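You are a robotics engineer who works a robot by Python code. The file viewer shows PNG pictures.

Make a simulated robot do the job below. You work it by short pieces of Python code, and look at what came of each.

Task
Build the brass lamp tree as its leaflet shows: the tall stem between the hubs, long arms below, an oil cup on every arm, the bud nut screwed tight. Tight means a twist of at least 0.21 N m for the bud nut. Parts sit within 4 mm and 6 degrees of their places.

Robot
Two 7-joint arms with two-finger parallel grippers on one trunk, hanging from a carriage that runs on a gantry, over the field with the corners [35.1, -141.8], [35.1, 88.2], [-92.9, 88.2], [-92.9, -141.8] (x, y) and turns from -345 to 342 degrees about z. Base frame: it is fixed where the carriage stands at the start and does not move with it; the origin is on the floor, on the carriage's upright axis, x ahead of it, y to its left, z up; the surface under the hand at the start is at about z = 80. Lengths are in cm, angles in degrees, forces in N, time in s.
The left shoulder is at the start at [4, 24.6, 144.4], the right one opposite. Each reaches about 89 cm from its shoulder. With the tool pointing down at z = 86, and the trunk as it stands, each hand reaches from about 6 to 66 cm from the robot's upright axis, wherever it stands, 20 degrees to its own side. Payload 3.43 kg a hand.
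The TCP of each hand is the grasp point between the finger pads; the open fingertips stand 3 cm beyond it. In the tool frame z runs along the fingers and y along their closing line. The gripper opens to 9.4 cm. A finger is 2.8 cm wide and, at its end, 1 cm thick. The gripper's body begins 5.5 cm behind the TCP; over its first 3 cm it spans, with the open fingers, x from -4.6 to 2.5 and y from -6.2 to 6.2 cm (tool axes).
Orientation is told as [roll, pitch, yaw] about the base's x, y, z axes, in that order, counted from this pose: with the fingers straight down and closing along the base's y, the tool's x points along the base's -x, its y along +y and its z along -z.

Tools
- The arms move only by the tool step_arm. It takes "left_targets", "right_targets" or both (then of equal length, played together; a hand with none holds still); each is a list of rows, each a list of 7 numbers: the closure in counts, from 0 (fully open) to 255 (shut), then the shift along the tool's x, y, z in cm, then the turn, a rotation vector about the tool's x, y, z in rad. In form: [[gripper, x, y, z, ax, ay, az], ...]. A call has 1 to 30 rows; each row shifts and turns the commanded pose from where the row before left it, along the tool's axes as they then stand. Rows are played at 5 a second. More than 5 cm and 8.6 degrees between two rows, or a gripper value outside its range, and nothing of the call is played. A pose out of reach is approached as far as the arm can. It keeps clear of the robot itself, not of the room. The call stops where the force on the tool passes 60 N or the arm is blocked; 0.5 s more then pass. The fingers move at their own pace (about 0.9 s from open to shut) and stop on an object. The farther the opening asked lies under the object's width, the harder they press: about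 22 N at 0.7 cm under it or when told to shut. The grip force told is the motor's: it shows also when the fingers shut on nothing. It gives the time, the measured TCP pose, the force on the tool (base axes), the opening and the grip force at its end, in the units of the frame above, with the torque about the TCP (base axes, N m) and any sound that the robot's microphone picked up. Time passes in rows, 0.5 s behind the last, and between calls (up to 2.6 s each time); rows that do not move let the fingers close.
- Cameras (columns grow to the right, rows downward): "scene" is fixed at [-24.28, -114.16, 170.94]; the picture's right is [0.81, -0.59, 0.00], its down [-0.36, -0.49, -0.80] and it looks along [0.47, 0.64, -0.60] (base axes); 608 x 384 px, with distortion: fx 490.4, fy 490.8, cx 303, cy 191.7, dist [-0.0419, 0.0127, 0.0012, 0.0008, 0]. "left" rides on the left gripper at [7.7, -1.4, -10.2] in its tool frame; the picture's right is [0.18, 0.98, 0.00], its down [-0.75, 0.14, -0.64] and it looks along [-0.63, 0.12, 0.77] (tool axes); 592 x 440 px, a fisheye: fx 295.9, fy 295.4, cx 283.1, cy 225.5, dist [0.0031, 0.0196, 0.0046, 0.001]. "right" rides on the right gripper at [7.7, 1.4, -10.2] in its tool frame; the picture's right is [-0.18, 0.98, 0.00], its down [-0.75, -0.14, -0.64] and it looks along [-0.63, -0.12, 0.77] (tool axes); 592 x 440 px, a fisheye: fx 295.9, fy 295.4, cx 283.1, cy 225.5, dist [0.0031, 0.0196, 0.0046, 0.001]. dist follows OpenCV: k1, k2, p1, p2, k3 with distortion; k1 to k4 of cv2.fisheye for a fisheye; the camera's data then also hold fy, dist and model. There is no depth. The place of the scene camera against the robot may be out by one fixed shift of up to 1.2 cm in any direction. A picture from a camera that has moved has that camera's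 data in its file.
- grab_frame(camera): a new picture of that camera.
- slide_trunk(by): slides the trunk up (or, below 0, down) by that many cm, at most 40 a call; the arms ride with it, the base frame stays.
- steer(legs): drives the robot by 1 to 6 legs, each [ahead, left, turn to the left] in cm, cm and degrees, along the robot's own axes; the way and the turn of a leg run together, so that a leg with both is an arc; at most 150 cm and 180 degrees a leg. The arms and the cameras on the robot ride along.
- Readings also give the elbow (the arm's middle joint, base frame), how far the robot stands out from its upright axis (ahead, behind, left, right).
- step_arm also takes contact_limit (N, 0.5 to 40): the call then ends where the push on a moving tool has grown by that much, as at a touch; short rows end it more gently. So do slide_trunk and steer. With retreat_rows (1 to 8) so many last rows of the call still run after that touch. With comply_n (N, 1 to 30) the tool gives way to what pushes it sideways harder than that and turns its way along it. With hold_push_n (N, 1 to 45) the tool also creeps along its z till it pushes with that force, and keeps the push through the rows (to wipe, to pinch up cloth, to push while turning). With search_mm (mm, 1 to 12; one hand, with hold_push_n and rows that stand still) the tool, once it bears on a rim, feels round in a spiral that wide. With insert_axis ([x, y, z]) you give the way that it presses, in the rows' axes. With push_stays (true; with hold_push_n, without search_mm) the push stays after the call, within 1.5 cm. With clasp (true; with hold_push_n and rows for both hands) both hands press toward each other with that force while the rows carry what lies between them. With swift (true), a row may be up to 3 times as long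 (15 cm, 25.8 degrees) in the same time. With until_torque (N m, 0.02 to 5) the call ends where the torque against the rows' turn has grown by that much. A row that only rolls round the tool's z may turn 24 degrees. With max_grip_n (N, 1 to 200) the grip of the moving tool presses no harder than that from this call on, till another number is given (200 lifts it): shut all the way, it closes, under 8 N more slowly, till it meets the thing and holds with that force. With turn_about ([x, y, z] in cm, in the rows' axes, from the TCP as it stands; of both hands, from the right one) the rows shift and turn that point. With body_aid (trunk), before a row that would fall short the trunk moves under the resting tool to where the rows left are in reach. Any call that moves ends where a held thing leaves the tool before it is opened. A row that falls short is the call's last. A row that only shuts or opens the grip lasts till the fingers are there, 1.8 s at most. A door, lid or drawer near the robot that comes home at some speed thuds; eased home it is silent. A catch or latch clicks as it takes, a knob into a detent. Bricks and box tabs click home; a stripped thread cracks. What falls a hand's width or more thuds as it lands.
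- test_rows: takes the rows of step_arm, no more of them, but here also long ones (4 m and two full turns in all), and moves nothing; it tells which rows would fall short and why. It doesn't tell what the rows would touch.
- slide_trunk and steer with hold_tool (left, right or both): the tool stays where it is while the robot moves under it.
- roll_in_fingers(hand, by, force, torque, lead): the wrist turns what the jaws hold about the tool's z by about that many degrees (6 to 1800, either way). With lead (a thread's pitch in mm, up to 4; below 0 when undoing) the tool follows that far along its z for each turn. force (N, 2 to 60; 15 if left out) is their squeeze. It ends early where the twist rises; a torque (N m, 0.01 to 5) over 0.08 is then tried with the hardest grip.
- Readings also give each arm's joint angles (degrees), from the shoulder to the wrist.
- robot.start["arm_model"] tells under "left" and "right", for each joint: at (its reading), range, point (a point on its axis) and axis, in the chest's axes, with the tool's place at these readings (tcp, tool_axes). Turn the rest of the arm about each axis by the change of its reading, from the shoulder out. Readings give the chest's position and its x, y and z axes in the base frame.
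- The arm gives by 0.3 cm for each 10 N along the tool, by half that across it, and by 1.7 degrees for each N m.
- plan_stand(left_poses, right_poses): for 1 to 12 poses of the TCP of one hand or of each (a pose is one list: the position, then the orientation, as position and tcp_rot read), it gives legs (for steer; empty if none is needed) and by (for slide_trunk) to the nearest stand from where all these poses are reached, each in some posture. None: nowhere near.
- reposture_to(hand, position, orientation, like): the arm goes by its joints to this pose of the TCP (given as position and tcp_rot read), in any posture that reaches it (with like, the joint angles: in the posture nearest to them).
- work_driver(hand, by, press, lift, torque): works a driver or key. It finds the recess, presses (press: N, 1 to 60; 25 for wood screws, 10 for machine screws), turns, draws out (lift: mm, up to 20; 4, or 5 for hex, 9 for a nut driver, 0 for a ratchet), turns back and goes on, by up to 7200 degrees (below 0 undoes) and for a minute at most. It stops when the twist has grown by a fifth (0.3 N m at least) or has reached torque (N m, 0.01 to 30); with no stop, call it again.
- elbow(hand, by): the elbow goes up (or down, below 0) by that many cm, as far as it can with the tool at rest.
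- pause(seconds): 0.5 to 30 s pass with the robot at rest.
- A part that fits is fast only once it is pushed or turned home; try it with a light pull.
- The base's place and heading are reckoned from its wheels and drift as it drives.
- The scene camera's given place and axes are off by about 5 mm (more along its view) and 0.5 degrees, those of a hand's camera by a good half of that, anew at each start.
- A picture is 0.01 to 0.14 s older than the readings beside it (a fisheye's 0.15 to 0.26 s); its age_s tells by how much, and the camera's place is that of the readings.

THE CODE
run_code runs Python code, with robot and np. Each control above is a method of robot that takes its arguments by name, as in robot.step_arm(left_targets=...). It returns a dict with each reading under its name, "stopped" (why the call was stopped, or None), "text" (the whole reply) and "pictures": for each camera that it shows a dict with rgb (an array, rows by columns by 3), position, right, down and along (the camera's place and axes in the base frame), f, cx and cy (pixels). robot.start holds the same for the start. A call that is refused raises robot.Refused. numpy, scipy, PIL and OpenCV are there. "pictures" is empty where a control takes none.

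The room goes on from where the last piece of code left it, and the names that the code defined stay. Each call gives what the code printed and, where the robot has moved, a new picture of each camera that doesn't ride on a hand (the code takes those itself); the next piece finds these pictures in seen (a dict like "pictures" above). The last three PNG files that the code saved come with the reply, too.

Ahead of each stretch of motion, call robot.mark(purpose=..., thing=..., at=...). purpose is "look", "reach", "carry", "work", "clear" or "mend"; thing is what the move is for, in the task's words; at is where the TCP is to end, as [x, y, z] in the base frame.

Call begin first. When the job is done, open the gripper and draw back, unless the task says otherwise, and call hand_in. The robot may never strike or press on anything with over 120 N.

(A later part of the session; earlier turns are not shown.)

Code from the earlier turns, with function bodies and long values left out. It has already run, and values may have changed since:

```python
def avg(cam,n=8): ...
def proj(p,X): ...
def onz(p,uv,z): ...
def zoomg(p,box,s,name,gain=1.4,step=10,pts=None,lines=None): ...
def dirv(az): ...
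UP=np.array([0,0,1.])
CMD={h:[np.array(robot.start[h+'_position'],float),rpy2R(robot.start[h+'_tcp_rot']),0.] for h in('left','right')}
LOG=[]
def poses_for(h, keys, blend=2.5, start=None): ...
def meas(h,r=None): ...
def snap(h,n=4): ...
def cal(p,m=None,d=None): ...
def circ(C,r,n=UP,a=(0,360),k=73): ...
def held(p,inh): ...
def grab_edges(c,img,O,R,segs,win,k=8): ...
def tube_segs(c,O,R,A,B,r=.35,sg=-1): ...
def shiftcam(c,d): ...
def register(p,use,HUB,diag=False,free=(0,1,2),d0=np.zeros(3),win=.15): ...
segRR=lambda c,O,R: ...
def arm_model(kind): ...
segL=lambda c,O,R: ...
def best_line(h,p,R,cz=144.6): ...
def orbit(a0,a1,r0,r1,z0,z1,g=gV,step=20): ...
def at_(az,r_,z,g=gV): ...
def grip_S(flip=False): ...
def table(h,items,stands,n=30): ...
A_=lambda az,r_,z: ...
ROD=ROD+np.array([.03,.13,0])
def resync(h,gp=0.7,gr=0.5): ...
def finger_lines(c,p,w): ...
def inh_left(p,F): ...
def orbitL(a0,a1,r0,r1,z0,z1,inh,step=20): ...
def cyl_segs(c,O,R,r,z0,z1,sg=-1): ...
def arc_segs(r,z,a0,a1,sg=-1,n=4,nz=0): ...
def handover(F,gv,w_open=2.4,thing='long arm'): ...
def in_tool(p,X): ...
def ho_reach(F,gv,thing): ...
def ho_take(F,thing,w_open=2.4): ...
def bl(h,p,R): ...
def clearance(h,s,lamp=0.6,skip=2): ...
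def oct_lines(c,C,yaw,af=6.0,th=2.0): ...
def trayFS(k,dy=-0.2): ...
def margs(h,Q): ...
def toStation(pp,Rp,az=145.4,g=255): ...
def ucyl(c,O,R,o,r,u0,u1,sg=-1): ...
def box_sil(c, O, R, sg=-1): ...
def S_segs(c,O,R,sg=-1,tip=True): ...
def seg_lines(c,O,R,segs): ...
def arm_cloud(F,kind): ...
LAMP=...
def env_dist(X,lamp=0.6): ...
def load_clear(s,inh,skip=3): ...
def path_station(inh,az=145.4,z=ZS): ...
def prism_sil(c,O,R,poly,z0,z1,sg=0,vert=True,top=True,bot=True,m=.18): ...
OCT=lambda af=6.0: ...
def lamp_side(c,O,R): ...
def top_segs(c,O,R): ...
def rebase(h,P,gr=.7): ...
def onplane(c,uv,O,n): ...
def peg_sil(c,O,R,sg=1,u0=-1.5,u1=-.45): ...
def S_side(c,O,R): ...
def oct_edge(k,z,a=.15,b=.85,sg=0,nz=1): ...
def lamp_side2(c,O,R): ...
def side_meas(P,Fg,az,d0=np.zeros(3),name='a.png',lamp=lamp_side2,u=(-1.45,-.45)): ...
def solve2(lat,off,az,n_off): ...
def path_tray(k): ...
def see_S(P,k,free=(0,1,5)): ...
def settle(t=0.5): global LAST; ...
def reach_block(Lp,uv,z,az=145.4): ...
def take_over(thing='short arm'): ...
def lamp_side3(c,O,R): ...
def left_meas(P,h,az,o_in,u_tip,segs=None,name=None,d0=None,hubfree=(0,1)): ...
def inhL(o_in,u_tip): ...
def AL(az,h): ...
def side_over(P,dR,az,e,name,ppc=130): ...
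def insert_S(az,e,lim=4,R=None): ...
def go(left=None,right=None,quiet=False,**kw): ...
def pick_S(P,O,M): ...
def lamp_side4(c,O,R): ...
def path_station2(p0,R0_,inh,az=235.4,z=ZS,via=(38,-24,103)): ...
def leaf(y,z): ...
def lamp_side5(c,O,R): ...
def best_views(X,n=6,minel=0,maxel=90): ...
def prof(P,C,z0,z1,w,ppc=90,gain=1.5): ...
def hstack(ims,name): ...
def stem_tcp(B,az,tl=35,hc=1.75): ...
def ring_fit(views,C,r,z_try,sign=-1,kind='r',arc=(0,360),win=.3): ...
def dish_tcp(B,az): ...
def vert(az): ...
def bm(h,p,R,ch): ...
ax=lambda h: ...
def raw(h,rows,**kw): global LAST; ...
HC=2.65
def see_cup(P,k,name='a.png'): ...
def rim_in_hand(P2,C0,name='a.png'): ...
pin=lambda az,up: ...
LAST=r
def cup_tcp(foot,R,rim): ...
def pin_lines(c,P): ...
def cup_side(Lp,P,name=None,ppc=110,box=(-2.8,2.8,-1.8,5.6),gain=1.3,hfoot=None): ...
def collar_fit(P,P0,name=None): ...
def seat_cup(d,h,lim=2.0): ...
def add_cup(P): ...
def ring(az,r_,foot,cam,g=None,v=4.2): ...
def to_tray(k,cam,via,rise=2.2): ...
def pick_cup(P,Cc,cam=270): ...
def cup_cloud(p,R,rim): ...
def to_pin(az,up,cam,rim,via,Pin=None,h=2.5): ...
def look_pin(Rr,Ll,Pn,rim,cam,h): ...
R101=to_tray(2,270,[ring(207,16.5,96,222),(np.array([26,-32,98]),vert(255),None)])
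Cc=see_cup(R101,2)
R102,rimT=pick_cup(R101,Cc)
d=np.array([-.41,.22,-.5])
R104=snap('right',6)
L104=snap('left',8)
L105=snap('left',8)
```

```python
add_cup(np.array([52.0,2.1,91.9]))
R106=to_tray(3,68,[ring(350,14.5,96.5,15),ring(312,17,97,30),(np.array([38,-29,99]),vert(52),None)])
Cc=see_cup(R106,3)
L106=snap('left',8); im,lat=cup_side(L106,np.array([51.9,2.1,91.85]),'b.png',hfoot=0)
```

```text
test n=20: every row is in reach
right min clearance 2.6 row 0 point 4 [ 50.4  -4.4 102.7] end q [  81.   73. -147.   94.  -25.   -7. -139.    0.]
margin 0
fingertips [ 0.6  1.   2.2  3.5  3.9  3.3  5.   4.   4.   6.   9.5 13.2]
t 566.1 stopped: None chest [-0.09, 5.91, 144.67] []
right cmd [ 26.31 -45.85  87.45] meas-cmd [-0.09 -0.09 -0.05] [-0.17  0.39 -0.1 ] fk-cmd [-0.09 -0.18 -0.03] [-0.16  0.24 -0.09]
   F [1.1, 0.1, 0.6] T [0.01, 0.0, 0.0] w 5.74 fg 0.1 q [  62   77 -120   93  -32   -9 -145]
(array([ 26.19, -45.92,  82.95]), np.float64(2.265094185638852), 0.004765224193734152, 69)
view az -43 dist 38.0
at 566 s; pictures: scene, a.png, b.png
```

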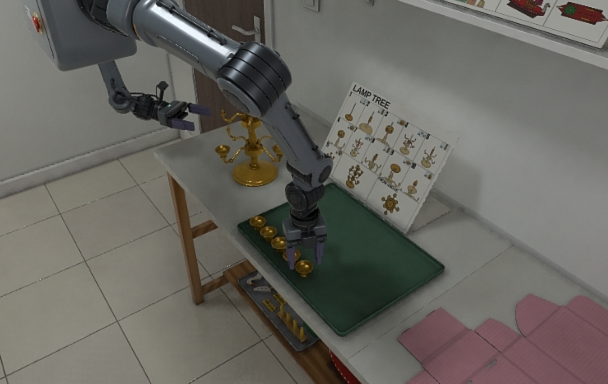

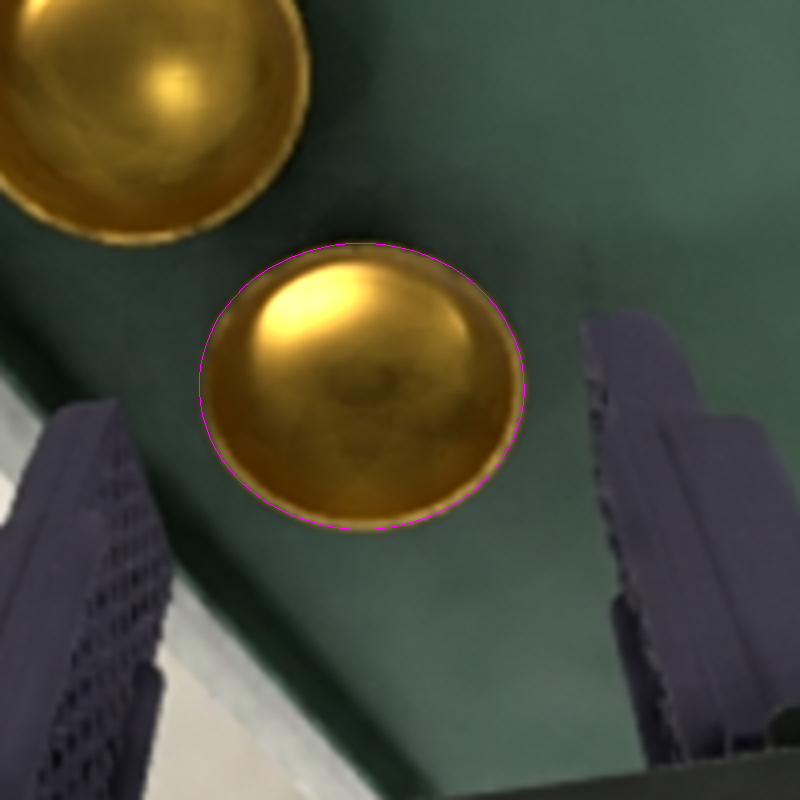

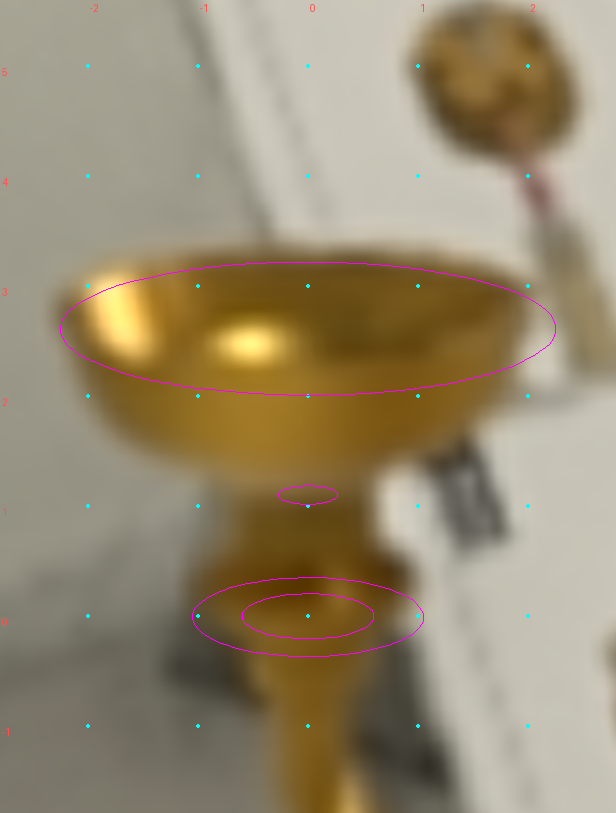

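```python
tl,Rl=meas('left')
LEFTH=np.array([[*(tl+Rl@np.array([x,y,z])),.7] for x in(-.8,.8) for y in(-5.2,5.2) for z in(2.4,1,-.5,-2,-3.5,-5)]+[[*(tl+Rl@np.array([x,y,z])),1.5] for x in(-3,1) for y in(-4.7,-1.6,1.6,4.7) for z in(-7,-10)]+[[*(tl+Rl@np.array([8.8,-1.4,-11])),2.2]])
LAMP.append(LEFTH)
R107,rimT=pick_cup(R106,Cc,68)
R108,L108=to_pin(100,0,100,rimT,[(np.array([27,-28,101]),vert(75),None),ring(205,14.5,97.8,85),ring(170,13.3,97.5,92),ring(135,13,97,100),ring(115,12.4,96.3,100,v=3)],Pin=ROD+dirv(99.5)*11.8+UP*91.92)
```

```text
w 4.41 rim in hand [-0.03 -0.02  2.17] (0.004306379713050701, 72)
test n=22: every row is in reach
right min clearance 2.2 row 15 point 4 [ 35.2   2.3 107.8] end q [  74.   -1. -106.   83.  -73.  -14. -107.    0.]
margin 5
load [ 6.8  9.1 11.4 13.7 15.4 15.2 12.7  9.1  5.7  4.1  3.2  3.   1.3  1.6  2.6  3.2  1.9  1.4  1.2]
t 574.3 stopped: None chest [-0.04, 5.92, 144.0] []
right cmd [38.56 11.66 99.24] meas-cmd [-0.02  0.13  0.02] [-0.1  -0.02 -0.1 ] fk-cmd [-0.11  0.01 -0.1 ] [-0.17 -0.01 -0.14]
   F [0.5, -0.6, -0.7] T [0.0, 0.01, -0.04] w 4.41 fg 22.0 q [  82   -3 -114   86  -66   -6 -101]
foot [38.56 11.65 94.41] collar [38.54 11.43 91.92] (0.055123753826014976, 61) nominal [38.56 11.63 91.92]
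view az -49 dist 23.3
at 574 s; pictures: scene, a.png
```

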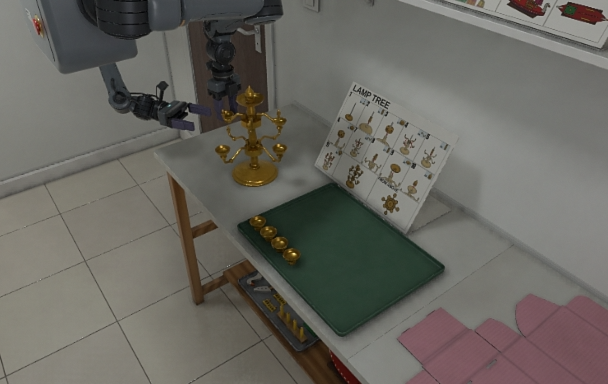

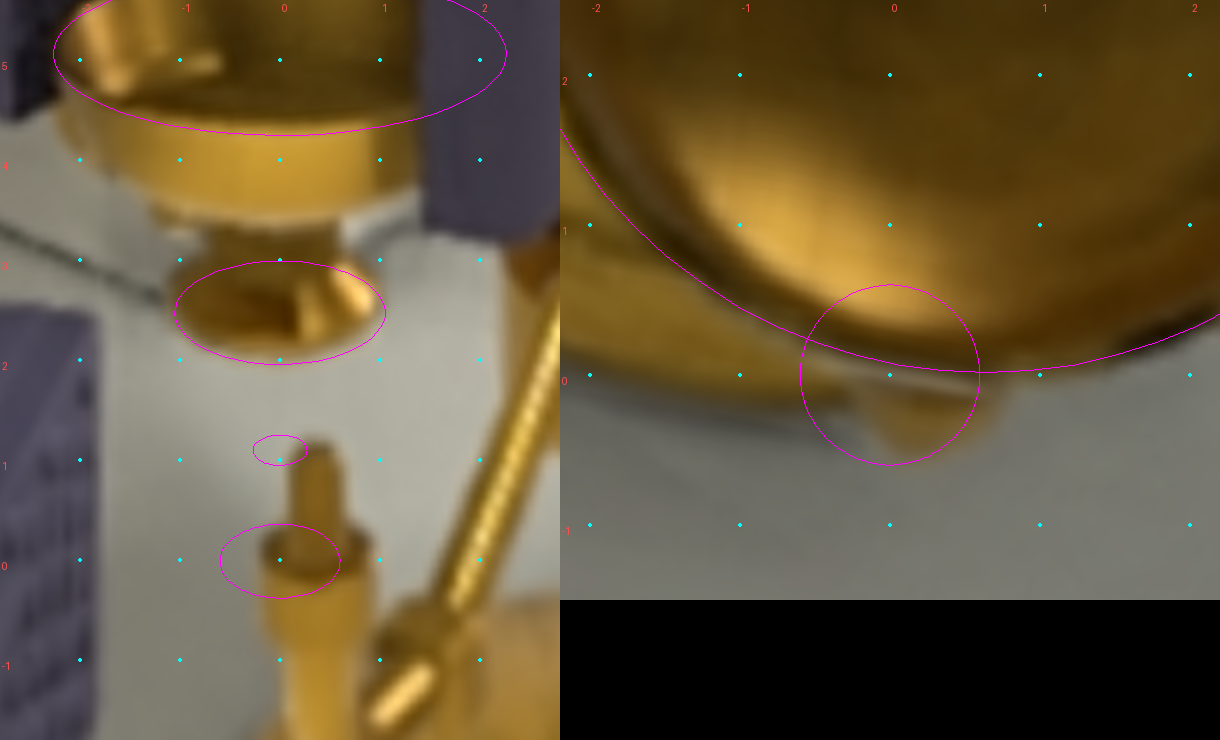

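```python
d=np.array([-.28,-.29,-.5]); rimT=rimT+[.06,0,0]
robot.mark(purpose='carry',thing='oil cup',at=[float(v) for v in CMD['right'][0]+d-UP*2.1])
r=go(right=poses_for('right',[(CMD['right'][0]+d,None,None,.4)],blend=1.0),quiet=True)
R109=snap('right',6); L109=snap('left',8)
P100=np.array([38.29,11.36,91.87])
foot,col=look_pin(R109,L109,P100,rimT,100,2.1)
```

```text
foot [38.17 11.42 93.82] collar [38.33 11.3  91.87] (0.04649040976014518, 69) nominal [38.29 11.36 91.87]
view az -50 dist 23.3
at 576 s; pictures: scene, a.png
```

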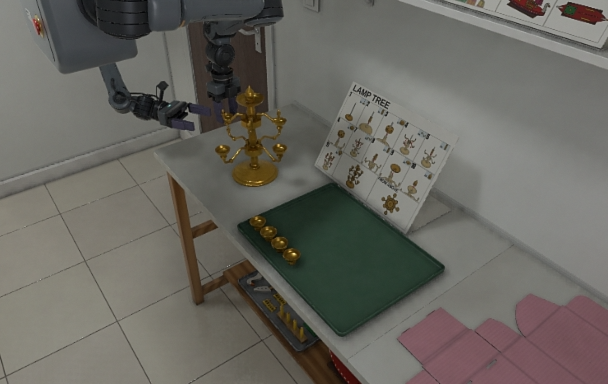

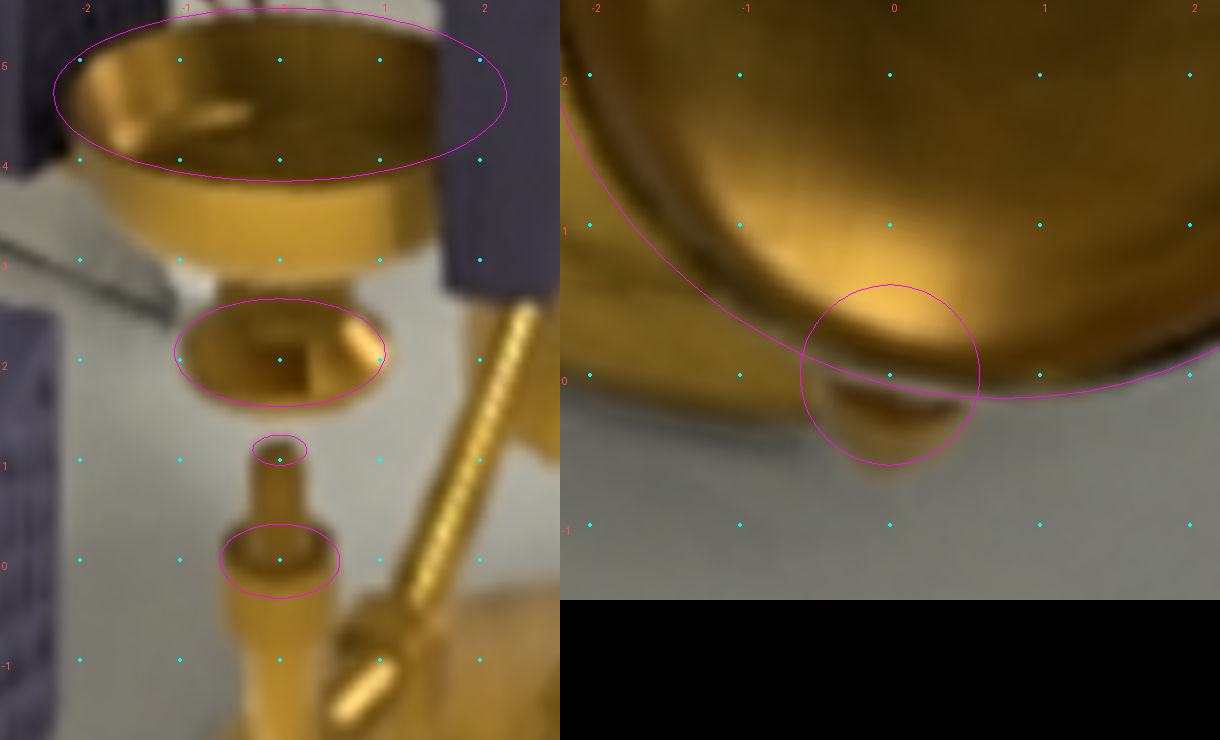

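```python
r=seat_cup(np.array([.12,-.03]),1.98)
L110=snap('left',8); print(LAST['right_ft_force'])
im,lat=cup_side(L110,P100,'a.png',hfoot=0)
```

```text
t 580.1 stopped: stopped in row 19 (right hand): the force on the tool changed by as much as was asked; the commanded pose now lies on the row's line, as far along as the tool got chest [-0.04, 5.92, 144.0] []
right cmd [38.4  11.34 96.69] meas-cmd [-0.11 -0.1   0.02] [-0.1  -0.02 -0.1 ] fk-cmd [-0.13 -0.01 -0.03] [-0.12 -0.03 -0.07]
   F [-0.7, -0.2, 0.0] T [0.01, 0.03, -0.01] w 4.41 fg 21.8 q [  79   -3 -116   83  -63   -8 -102]
moved [ 0.12 -0.03 -2.05] of [ 0.12 -0.03 -2.43]
[-0.4, 0.2, 1.4]
view az -50 dist 23.4
at 581 s; pictures: scene, a.png
```

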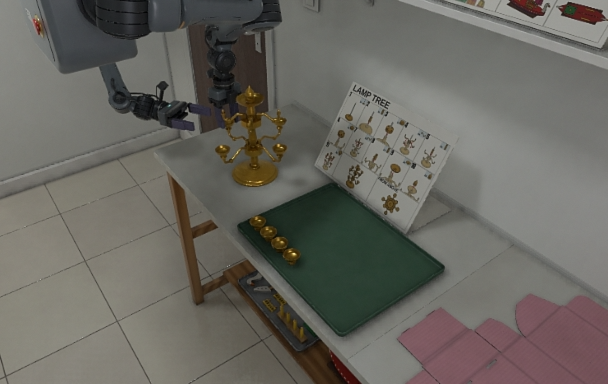

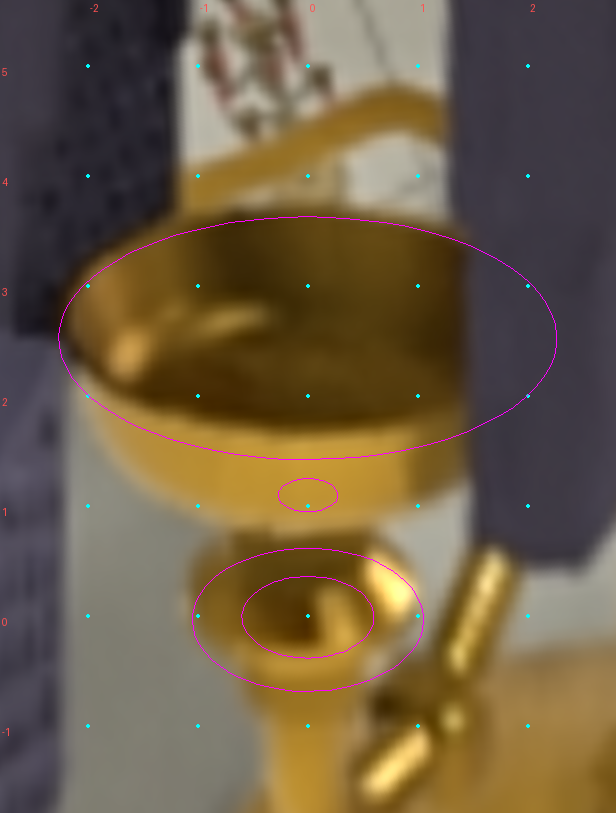

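```python
import inspect
add_cup(P100)
via=[ring(115,12.4,96.8,100,v=3),ring(135,13,97.3,100),ring(170,13.3,97.5,92),ring(205,14.5,97.8,85),(np.array([27,-24,100]),vert(75),None)]
R=to_tray(4,68,via)
Cc=see_cup(R,4)
```

```text
test n=21: every row is in reach
right min clearance 2.5 row 6 point 4 [ 34.4   0.4 108. ] end q [  74.   73. -135.  101.  -30.  -14. -136.    0.]
margin 12
fingertips [ 0.7  0.9  2.2  3.8  3.2  0.5  1.6  4.6  4.2  4.4  7.  10.6]
t 586.5 stopped: None chest [-0.05, 5.93, 143.62] []
right cmd [ 26.33 -40.45  87.45] meas-cmd [ 0.11  0.01 -0.06] [-0.17 -0.15 -0.1 ] fk-cmd [-0.06  0.   -0.02] [-0.23 -0.01 -0.06]
   F [0.0, 0.8, -0.3] T [0.03, 0.03, 0.01] w 5.83 fg 0.0 q [  68   75 -127  102  -33  -16 -138]
(array([ 26.23, -40.49,  82.95]), np.float64(2.2538774282613536), 0.006897218461567878, 71)
at 586 s; pictures: scene, a.png
```

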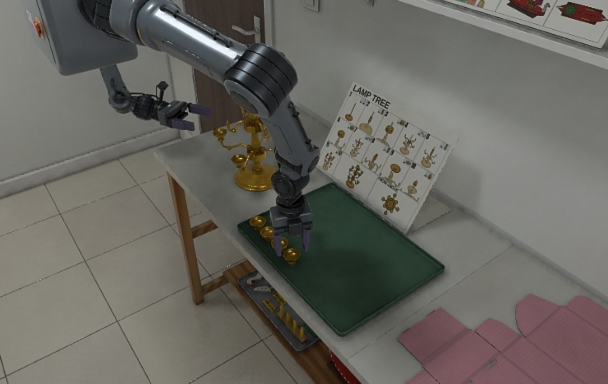

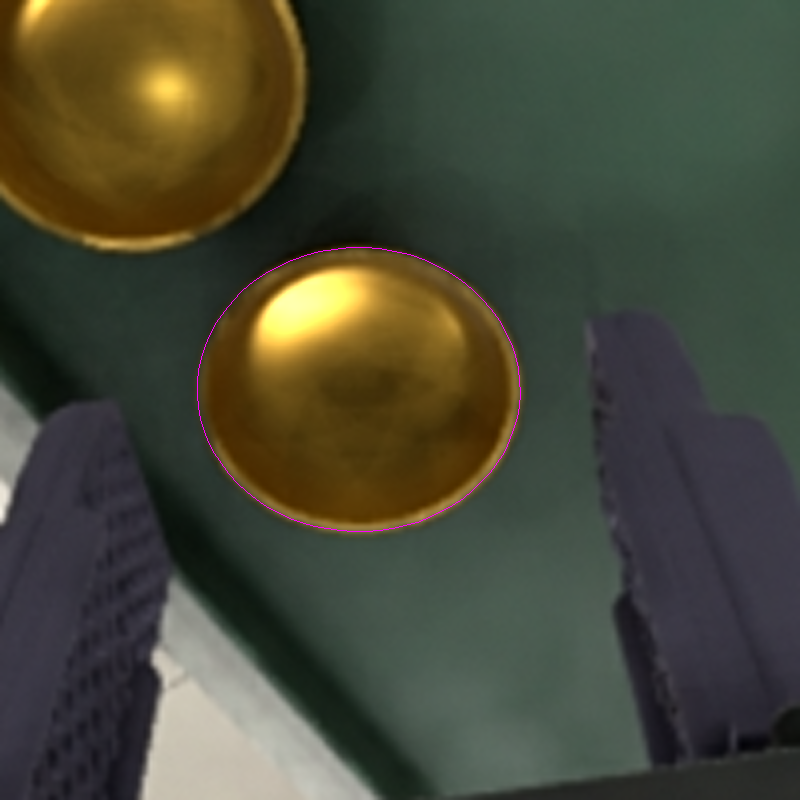

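```python
Ll=snap('left',8)
zoomg(Ll,(60,0,560,440),2,'b.png',lines=[proj(cal(Ll),circ(pin(a,1),.6)) for a in(54,144,234,324)],step=0)
R2,rimT=pick_cup(R,Cc,68)
for a in (54,144,234,324): print(a,pin(a,1))
print([ (L[:,:3].mean(0).round(1),len(L)) for L in LAMP])
```

```text
w 4.42 rim in hand [ 0.   -0.02  2.21] (0.0057160187566358545, 72)
54 [ 45.39   6.7  101.92]
144 [ 33.8    4.87 101.92]
234 [ 35.63  -6.72 101.92]
324 [ 47.22  -4.89 101.92]
[(array([48. ,  1.4, 90.5]), 30), (array([39.1,  7.5, 90.5]), 30), (array([33. , -1.4, 90.5]), 30), (array([41.9, -7.5, 90.5]), 30), (array([40.5, -0. , 94. ]), 24), (array([ 35.9,   3.2, 100.5]), 30), (array([ 43.7,   4.6, 100.5]), 30), (array([ 45.1,  -3.2, 100.5]), 30), (array([ 37.3,  -4.6, 100.5]), 30), (array([ 40.5,  -0. , 105.6]), 27), (array([ 40.5,  -0. , 108.1]), 3), (array([ 42.6, -11.7,  94.1]), 13), (array([28.9, -2.3, 94.1]), 13), (array([52. ,  2.1, 94.1]), 13), (array([27.3, 21.2, 96. ]), 41), (array([38.3, 11.4, 94.1]), 13)]
at 590 s; pictures: scene, b.png
```

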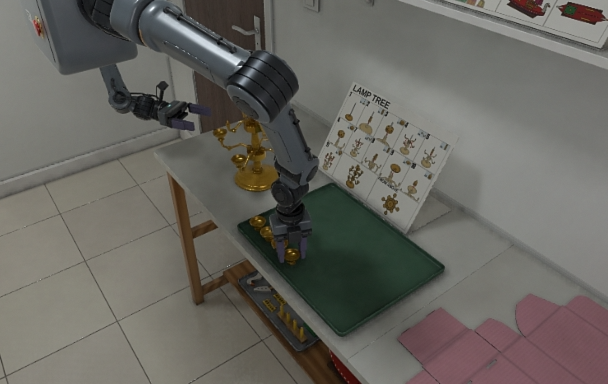

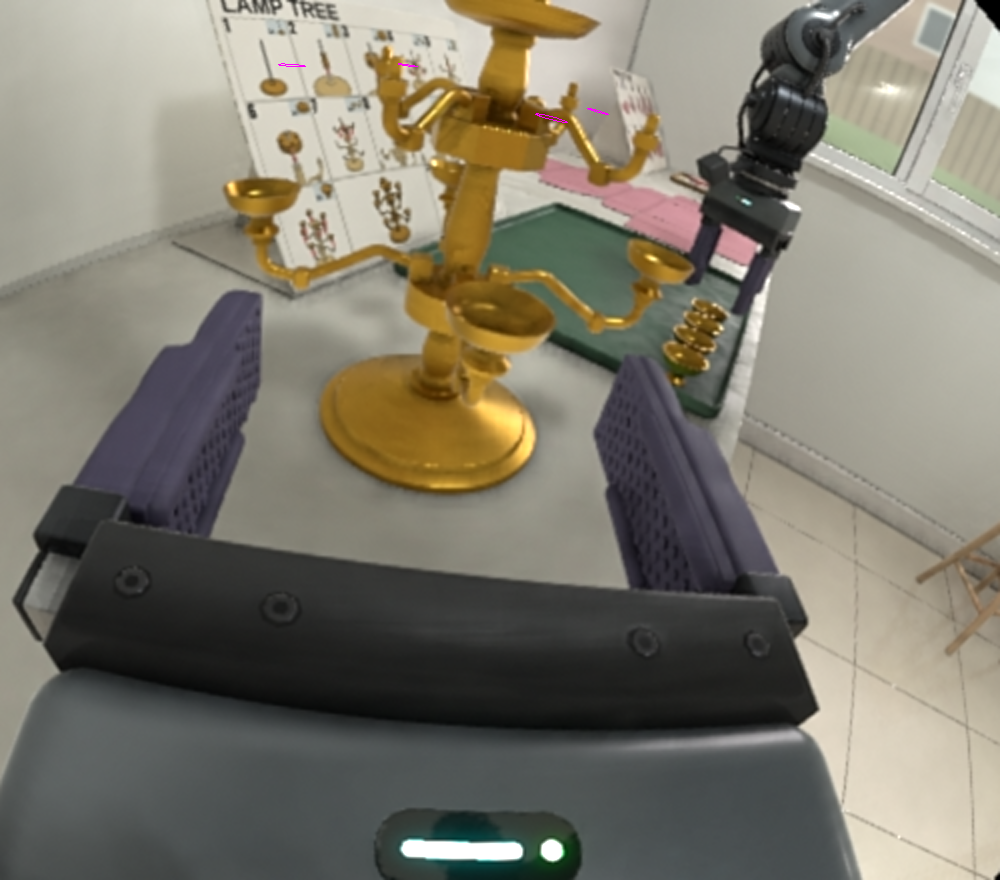

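```python
L2=snap('left',8); c=cal(L2)
lines=[proj(c,circ(pin(a,1),.6)) for a in(54,144,234,324)]+[proj(c,circ(L[-1,:3]+UP*(HC-.8),2.25)) for L in LAMP if len(L)==13]+[proj(c,np.array([ROD+UP*z for z in np.arange(80,111)]))]
zoomg(L2,(150,0,430,260),4,'a.png',lines=lines,step=0)
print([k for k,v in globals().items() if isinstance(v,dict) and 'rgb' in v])
print(len(LOG))
for r,cm in LOG[-8:]: print(r['text'][:900],'\n---')
```

```text
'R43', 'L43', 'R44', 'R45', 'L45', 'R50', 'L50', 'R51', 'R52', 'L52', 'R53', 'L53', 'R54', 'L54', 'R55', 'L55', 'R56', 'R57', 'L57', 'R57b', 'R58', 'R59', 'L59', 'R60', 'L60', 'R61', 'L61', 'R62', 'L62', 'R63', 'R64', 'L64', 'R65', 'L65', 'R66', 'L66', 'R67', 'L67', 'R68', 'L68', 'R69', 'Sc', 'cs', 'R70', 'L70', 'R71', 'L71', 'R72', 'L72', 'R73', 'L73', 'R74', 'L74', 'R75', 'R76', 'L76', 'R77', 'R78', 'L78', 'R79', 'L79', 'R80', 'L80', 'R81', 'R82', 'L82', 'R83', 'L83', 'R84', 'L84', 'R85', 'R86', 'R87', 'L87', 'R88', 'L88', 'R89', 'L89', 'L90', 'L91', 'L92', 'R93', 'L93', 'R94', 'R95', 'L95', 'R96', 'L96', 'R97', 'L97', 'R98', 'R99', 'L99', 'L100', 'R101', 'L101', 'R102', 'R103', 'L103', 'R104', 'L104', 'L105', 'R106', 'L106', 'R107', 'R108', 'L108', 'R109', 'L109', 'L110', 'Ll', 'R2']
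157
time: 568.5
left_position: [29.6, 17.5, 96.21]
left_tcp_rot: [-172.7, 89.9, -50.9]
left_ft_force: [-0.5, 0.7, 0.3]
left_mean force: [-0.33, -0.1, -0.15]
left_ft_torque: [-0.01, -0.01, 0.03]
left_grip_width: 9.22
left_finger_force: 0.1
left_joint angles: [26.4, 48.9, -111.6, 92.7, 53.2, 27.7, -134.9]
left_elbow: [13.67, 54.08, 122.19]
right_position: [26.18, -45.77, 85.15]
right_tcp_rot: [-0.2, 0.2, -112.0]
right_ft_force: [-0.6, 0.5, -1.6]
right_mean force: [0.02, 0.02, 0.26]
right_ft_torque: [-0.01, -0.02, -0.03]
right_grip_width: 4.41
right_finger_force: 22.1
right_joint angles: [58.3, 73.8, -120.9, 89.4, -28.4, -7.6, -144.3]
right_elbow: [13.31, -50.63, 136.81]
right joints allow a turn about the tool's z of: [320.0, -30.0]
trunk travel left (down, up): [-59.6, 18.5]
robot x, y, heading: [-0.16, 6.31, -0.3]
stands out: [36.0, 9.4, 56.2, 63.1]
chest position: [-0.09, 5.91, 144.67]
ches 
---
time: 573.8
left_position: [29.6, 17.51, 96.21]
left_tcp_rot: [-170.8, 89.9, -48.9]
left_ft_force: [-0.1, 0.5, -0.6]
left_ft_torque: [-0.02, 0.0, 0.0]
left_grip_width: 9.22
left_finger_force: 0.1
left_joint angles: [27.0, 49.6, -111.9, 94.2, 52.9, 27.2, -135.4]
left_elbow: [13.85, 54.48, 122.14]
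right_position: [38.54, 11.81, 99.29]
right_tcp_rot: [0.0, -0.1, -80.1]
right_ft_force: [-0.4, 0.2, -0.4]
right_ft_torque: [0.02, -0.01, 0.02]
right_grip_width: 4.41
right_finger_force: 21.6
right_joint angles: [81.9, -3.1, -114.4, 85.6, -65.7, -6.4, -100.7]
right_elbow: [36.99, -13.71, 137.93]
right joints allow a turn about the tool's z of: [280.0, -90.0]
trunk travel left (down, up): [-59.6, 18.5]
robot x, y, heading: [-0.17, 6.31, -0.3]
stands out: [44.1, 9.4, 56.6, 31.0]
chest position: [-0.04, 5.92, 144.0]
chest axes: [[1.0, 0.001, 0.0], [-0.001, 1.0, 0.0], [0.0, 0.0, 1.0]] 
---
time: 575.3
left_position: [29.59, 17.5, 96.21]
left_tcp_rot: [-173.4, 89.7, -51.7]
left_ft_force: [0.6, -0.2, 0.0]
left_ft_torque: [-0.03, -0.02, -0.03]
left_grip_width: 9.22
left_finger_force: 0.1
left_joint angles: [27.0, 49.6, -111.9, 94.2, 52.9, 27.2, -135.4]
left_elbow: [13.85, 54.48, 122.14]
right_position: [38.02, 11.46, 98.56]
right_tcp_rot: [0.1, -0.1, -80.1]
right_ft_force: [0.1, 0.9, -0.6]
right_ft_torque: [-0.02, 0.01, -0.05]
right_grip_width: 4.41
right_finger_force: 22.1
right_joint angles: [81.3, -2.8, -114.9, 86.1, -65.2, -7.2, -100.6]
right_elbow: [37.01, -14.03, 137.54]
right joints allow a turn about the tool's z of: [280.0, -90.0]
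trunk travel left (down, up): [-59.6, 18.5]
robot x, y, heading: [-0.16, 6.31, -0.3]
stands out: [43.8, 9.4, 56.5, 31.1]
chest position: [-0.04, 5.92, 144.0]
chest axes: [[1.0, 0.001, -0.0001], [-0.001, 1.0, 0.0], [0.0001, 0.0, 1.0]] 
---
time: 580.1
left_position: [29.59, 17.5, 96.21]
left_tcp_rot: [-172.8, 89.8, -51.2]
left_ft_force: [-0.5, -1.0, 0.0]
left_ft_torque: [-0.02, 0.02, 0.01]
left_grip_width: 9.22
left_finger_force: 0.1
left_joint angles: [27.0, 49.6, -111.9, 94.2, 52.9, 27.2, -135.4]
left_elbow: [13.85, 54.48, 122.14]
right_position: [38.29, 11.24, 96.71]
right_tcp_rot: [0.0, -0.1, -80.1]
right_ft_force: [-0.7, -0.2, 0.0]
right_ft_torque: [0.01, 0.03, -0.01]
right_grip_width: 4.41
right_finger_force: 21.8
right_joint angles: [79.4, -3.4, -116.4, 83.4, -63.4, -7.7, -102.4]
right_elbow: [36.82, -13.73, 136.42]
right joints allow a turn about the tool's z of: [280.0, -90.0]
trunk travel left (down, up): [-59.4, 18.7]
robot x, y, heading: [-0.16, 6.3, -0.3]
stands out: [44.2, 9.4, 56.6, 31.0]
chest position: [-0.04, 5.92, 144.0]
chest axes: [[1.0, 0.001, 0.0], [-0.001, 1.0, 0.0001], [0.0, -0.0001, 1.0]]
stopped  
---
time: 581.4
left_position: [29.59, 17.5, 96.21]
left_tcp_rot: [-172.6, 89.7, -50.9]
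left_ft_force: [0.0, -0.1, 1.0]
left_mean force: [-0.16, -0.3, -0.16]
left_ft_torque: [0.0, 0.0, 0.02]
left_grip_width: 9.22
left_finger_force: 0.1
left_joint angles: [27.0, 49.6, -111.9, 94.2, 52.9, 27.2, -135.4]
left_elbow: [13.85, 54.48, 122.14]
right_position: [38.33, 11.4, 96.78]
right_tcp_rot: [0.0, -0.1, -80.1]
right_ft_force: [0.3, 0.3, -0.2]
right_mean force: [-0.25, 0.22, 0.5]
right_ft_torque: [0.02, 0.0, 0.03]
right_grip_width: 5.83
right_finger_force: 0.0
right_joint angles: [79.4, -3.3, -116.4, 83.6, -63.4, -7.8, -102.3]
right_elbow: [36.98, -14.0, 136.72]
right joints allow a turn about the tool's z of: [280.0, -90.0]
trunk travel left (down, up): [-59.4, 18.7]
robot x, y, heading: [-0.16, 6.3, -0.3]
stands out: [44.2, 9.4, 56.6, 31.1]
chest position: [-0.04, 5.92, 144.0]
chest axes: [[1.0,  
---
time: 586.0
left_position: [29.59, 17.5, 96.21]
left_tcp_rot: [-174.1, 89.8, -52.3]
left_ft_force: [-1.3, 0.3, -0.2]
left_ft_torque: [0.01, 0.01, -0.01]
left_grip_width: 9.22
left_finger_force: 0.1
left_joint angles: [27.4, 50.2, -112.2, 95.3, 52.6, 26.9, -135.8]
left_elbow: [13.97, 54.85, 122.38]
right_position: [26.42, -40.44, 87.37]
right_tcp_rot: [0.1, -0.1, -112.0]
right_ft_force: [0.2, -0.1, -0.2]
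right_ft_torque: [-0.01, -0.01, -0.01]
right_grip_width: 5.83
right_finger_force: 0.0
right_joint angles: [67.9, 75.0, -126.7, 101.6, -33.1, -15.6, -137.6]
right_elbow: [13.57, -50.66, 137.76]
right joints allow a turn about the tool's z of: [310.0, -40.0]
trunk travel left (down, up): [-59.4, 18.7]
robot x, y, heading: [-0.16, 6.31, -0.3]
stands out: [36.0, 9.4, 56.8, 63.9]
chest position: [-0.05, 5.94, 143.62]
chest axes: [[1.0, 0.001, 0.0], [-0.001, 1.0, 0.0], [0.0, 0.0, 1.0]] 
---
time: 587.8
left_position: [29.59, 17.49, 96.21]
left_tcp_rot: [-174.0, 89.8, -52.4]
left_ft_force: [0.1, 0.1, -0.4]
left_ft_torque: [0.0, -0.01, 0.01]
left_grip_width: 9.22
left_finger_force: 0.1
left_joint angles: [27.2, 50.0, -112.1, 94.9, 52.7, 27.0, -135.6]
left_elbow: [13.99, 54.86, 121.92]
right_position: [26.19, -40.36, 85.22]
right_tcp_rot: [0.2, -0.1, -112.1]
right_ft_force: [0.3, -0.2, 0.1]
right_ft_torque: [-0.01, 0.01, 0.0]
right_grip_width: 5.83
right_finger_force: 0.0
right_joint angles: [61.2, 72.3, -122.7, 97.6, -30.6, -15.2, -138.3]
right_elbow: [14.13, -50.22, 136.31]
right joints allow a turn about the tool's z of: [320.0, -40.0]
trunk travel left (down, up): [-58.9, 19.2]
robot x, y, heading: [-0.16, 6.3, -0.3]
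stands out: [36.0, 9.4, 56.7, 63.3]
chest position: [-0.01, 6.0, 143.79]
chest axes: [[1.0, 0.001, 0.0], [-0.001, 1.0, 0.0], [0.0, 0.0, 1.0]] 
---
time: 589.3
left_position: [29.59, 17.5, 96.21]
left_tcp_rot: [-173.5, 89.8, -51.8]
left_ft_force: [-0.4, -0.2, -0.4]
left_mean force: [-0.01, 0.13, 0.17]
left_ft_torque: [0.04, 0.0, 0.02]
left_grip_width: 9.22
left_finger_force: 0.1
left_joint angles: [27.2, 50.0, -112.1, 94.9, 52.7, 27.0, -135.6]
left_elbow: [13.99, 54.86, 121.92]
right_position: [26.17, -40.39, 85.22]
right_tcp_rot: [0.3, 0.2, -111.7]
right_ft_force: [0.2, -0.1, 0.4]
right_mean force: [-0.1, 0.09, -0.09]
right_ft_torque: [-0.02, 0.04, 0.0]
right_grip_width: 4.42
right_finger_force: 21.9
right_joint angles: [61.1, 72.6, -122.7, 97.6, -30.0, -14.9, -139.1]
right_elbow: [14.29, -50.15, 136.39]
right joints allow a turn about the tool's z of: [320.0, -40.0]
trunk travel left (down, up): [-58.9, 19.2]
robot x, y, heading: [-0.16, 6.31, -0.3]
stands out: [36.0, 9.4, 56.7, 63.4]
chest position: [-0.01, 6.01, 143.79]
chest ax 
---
at 590 s; pictures: a.png
```

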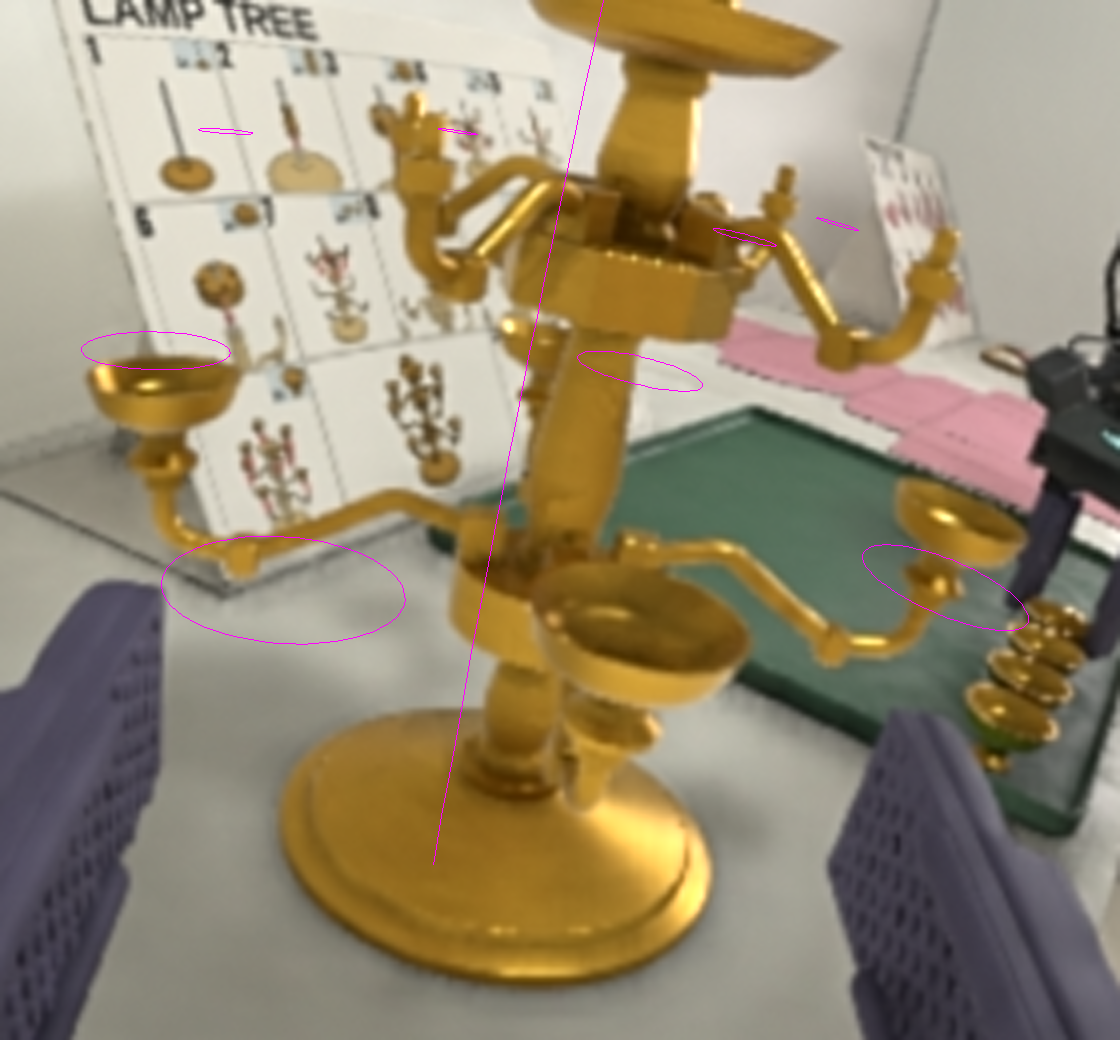

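```python
names=[k for k,v in globals().items() if inspect.isfunction(v)]
for i,(r,cm) in enumerate(LOG):
    if i>=105: print(i,r.get('time'),'L',np.round(r['left_position'],1),r['left_grip_width'],'R',np.round(r['right_position'],1),np.round(r['right_tcp_rot']),r['right_grip_width'],(r['stopped'] or '')[:80])
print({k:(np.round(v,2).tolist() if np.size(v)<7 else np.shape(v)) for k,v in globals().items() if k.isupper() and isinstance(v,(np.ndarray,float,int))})
```

```text
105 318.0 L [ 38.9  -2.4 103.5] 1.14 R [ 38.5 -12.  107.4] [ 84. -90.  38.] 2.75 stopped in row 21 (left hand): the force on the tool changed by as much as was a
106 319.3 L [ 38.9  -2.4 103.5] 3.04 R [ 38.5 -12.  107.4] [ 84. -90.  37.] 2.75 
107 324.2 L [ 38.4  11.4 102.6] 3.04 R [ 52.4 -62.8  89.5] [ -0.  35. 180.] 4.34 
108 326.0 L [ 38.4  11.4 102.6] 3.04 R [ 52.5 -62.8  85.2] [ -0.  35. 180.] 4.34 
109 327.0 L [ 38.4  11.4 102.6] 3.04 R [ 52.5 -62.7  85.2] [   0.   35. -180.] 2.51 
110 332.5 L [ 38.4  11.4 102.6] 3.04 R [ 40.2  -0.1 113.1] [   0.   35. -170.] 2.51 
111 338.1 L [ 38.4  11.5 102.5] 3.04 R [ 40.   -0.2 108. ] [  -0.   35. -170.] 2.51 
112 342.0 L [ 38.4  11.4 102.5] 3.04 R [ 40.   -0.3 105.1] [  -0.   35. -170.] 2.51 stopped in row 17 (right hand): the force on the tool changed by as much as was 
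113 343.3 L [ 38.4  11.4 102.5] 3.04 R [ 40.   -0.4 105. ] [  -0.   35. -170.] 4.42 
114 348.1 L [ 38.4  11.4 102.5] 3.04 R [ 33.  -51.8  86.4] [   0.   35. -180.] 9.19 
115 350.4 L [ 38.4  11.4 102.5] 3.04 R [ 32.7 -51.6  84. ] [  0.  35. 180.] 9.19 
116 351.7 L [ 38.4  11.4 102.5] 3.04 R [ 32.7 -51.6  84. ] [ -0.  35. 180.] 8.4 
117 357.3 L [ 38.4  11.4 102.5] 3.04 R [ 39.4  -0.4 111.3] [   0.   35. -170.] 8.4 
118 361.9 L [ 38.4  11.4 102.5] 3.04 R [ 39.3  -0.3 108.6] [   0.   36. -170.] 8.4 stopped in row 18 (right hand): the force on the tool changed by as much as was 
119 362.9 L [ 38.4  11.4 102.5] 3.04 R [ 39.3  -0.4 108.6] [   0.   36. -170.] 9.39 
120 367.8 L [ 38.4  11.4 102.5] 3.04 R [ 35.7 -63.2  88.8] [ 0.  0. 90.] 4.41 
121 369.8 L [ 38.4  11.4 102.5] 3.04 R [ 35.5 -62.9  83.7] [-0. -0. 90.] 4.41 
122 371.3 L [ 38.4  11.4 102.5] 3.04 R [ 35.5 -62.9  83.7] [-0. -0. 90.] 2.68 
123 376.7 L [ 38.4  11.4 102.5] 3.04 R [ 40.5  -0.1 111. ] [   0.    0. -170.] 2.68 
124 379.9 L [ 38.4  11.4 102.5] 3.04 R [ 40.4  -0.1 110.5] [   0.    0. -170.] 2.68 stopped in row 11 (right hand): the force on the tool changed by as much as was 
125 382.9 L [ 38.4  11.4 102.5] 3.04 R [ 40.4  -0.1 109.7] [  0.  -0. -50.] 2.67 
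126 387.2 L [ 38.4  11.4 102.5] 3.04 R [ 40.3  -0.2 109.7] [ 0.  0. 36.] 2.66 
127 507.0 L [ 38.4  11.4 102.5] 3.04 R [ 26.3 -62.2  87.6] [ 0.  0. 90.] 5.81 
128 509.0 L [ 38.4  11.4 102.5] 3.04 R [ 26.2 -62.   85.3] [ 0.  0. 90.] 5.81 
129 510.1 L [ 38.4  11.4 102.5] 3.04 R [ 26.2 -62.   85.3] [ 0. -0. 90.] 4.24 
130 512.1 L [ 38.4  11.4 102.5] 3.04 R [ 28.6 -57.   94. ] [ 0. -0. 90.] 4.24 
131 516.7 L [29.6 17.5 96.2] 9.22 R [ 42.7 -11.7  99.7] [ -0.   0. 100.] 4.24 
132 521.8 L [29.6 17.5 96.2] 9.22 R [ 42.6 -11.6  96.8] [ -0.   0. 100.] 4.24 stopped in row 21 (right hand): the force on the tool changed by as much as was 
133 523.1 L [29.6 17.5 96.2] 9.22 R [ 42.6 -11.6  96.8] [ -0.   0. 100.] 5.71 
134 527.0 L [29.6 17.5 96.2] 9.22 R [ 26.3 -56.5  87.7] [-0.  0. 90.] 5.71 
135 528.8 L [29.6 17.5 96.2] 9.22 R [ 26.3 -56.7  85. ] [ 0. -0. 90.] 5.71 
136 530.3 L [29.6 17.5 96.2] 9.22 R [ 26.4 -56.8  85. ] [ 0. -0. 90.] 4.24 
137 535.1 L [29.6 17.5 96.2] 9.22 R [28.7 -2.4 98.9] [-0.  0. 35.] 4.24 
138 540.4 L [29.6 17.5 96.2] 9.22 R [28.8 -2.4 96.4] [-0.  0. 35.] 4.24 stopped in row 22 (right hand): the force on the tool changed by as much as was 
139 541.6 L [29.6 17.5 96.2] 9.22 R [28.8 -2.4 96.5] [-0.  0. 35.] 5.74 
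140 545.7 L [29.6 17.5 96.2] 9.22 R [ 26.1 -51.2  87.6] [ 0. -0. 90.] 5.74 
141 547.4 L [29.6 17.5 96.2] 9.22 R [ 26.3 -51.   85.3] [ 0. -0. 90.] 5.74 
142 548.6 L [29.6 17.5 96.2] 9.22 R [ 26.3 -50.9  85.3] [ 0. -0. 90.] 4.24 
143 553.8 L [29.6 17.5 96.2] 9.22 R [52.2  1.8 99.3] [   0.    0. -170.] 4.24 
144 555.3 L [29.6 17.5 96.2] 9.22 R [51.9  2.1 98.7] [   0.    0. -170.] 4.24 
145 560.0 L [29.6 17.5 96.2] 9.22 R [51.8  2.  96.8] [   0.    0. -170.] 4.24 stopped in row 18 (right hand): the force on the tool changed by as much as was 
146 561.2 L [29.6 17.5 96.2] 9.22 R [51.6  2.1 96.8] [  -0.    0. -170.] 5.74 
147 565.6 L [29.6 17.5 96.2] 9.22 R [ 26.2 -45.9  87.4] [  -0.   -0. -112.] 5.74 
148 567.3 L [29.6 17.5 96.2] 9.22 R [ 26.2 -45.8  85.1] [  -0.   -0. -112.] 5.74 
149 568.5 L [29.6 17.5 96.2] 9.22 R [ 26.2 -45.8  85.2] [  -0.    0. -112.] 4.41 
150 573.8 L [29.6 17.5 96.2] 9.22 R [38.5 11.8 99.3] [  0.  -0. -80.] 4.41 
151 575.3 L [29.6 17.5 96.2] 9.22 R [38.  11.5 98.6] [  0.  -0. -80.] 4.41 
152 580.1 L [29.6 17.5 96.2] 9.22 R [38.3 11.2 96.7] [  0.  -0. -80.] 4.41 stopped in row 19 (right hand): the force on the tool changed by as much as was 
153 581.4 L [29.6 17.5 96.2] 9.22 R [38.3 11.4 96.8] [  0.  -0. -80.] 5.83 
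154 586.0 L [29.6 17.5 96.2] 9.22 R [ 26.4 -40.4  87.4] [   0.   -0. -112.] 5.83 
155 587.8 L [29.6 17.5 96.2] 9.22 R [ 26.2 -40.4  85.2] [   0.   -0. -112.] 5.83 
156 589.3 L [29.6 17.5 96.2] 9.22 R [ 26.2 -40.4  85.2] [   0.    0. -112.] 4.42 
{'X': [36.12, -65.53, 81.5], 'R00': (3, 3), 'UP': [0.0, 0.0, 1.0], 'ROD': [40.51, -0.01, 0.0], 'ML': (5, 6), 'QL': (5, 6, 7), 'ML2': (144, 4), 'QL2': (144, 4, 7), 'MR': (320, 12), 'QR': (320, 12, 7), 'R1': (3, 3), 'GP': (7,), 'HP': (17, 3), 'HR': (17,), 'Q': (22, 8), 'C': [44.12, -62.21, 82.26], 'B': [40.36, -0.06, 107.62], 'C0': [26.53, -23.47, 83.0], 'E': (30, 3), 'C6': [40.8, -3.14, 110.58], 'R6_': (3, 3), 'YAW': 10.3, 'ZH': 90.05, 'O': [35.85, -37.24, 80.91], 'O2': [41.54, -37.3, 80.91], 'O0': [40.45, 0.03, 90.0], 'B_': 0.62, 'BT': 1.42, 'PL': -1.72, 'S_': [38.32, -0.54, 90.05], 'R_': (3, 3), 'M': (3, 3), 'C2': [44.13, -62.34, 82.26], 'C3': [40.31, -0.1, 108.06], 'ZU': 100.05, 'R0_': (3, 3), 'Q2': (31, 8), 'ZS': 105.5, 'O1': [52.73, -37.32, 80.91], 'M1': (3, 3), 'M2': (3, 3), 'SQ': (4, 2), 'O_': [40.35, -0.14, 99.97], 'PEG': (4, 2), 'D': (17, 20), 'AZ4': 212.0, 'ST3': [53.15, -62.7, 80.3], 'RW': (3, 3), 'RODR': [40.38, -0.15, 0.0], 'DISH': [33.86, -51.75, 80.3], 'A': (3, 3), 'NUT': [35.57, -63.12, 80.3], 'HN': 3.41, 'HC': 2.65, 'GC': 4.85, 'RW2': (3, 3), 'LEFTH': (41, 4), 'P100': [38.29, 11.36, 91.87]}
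at 590 s; pictures: none, as the robot has not moved
```

```python
c=cal(L2)
f=lambda X,Y:np.array([(X+.5)/4-.5+150,(Y+.5)/4-.5])
# cup rim centres (z~94.4) and upper collar tops (z~101.8), read by eye
obs={'c10':(163,378,94.35),'c100':(640,620,94.45),'c190':(960,516,94.2),'u54':(421,160,101.8),'u144':(937,268,101.8),'u234':(781,195,101.8)}
for k,(X,Y,z) in obs.items(): print(k,onz(c,f(X,Y),z))
print('base',onz(c,f(495,840),80.8))
Sx=avg('scene',8); cs=cal(Sx)
zoomg(Sx,(200,95,310,205),9,'a.png',lines=[proj(cs,circ(ROD+UP*80.3,6.2))],step=0)
zoomg(L110,(150,0,430,260),4,'b.png',step=0,lines=[proj(cal(L110),circ(ROD+UP*80.3,6.2))])
```

```text
c10 [50.07  3.55 94.35]
c100 [33.12  6.84 94.45]
c190 [ 30.21 -10.48  94.2 ]
u54 [ 41.58   4.52 101.8 ]
u144 [ 32.16  -4.61 101.8 ]
u234 [ 40.28 -14.63 101.8 ]
base [39.28 -1.64 80.8 ]
at 590 s; pictures: a.png, b.png
```

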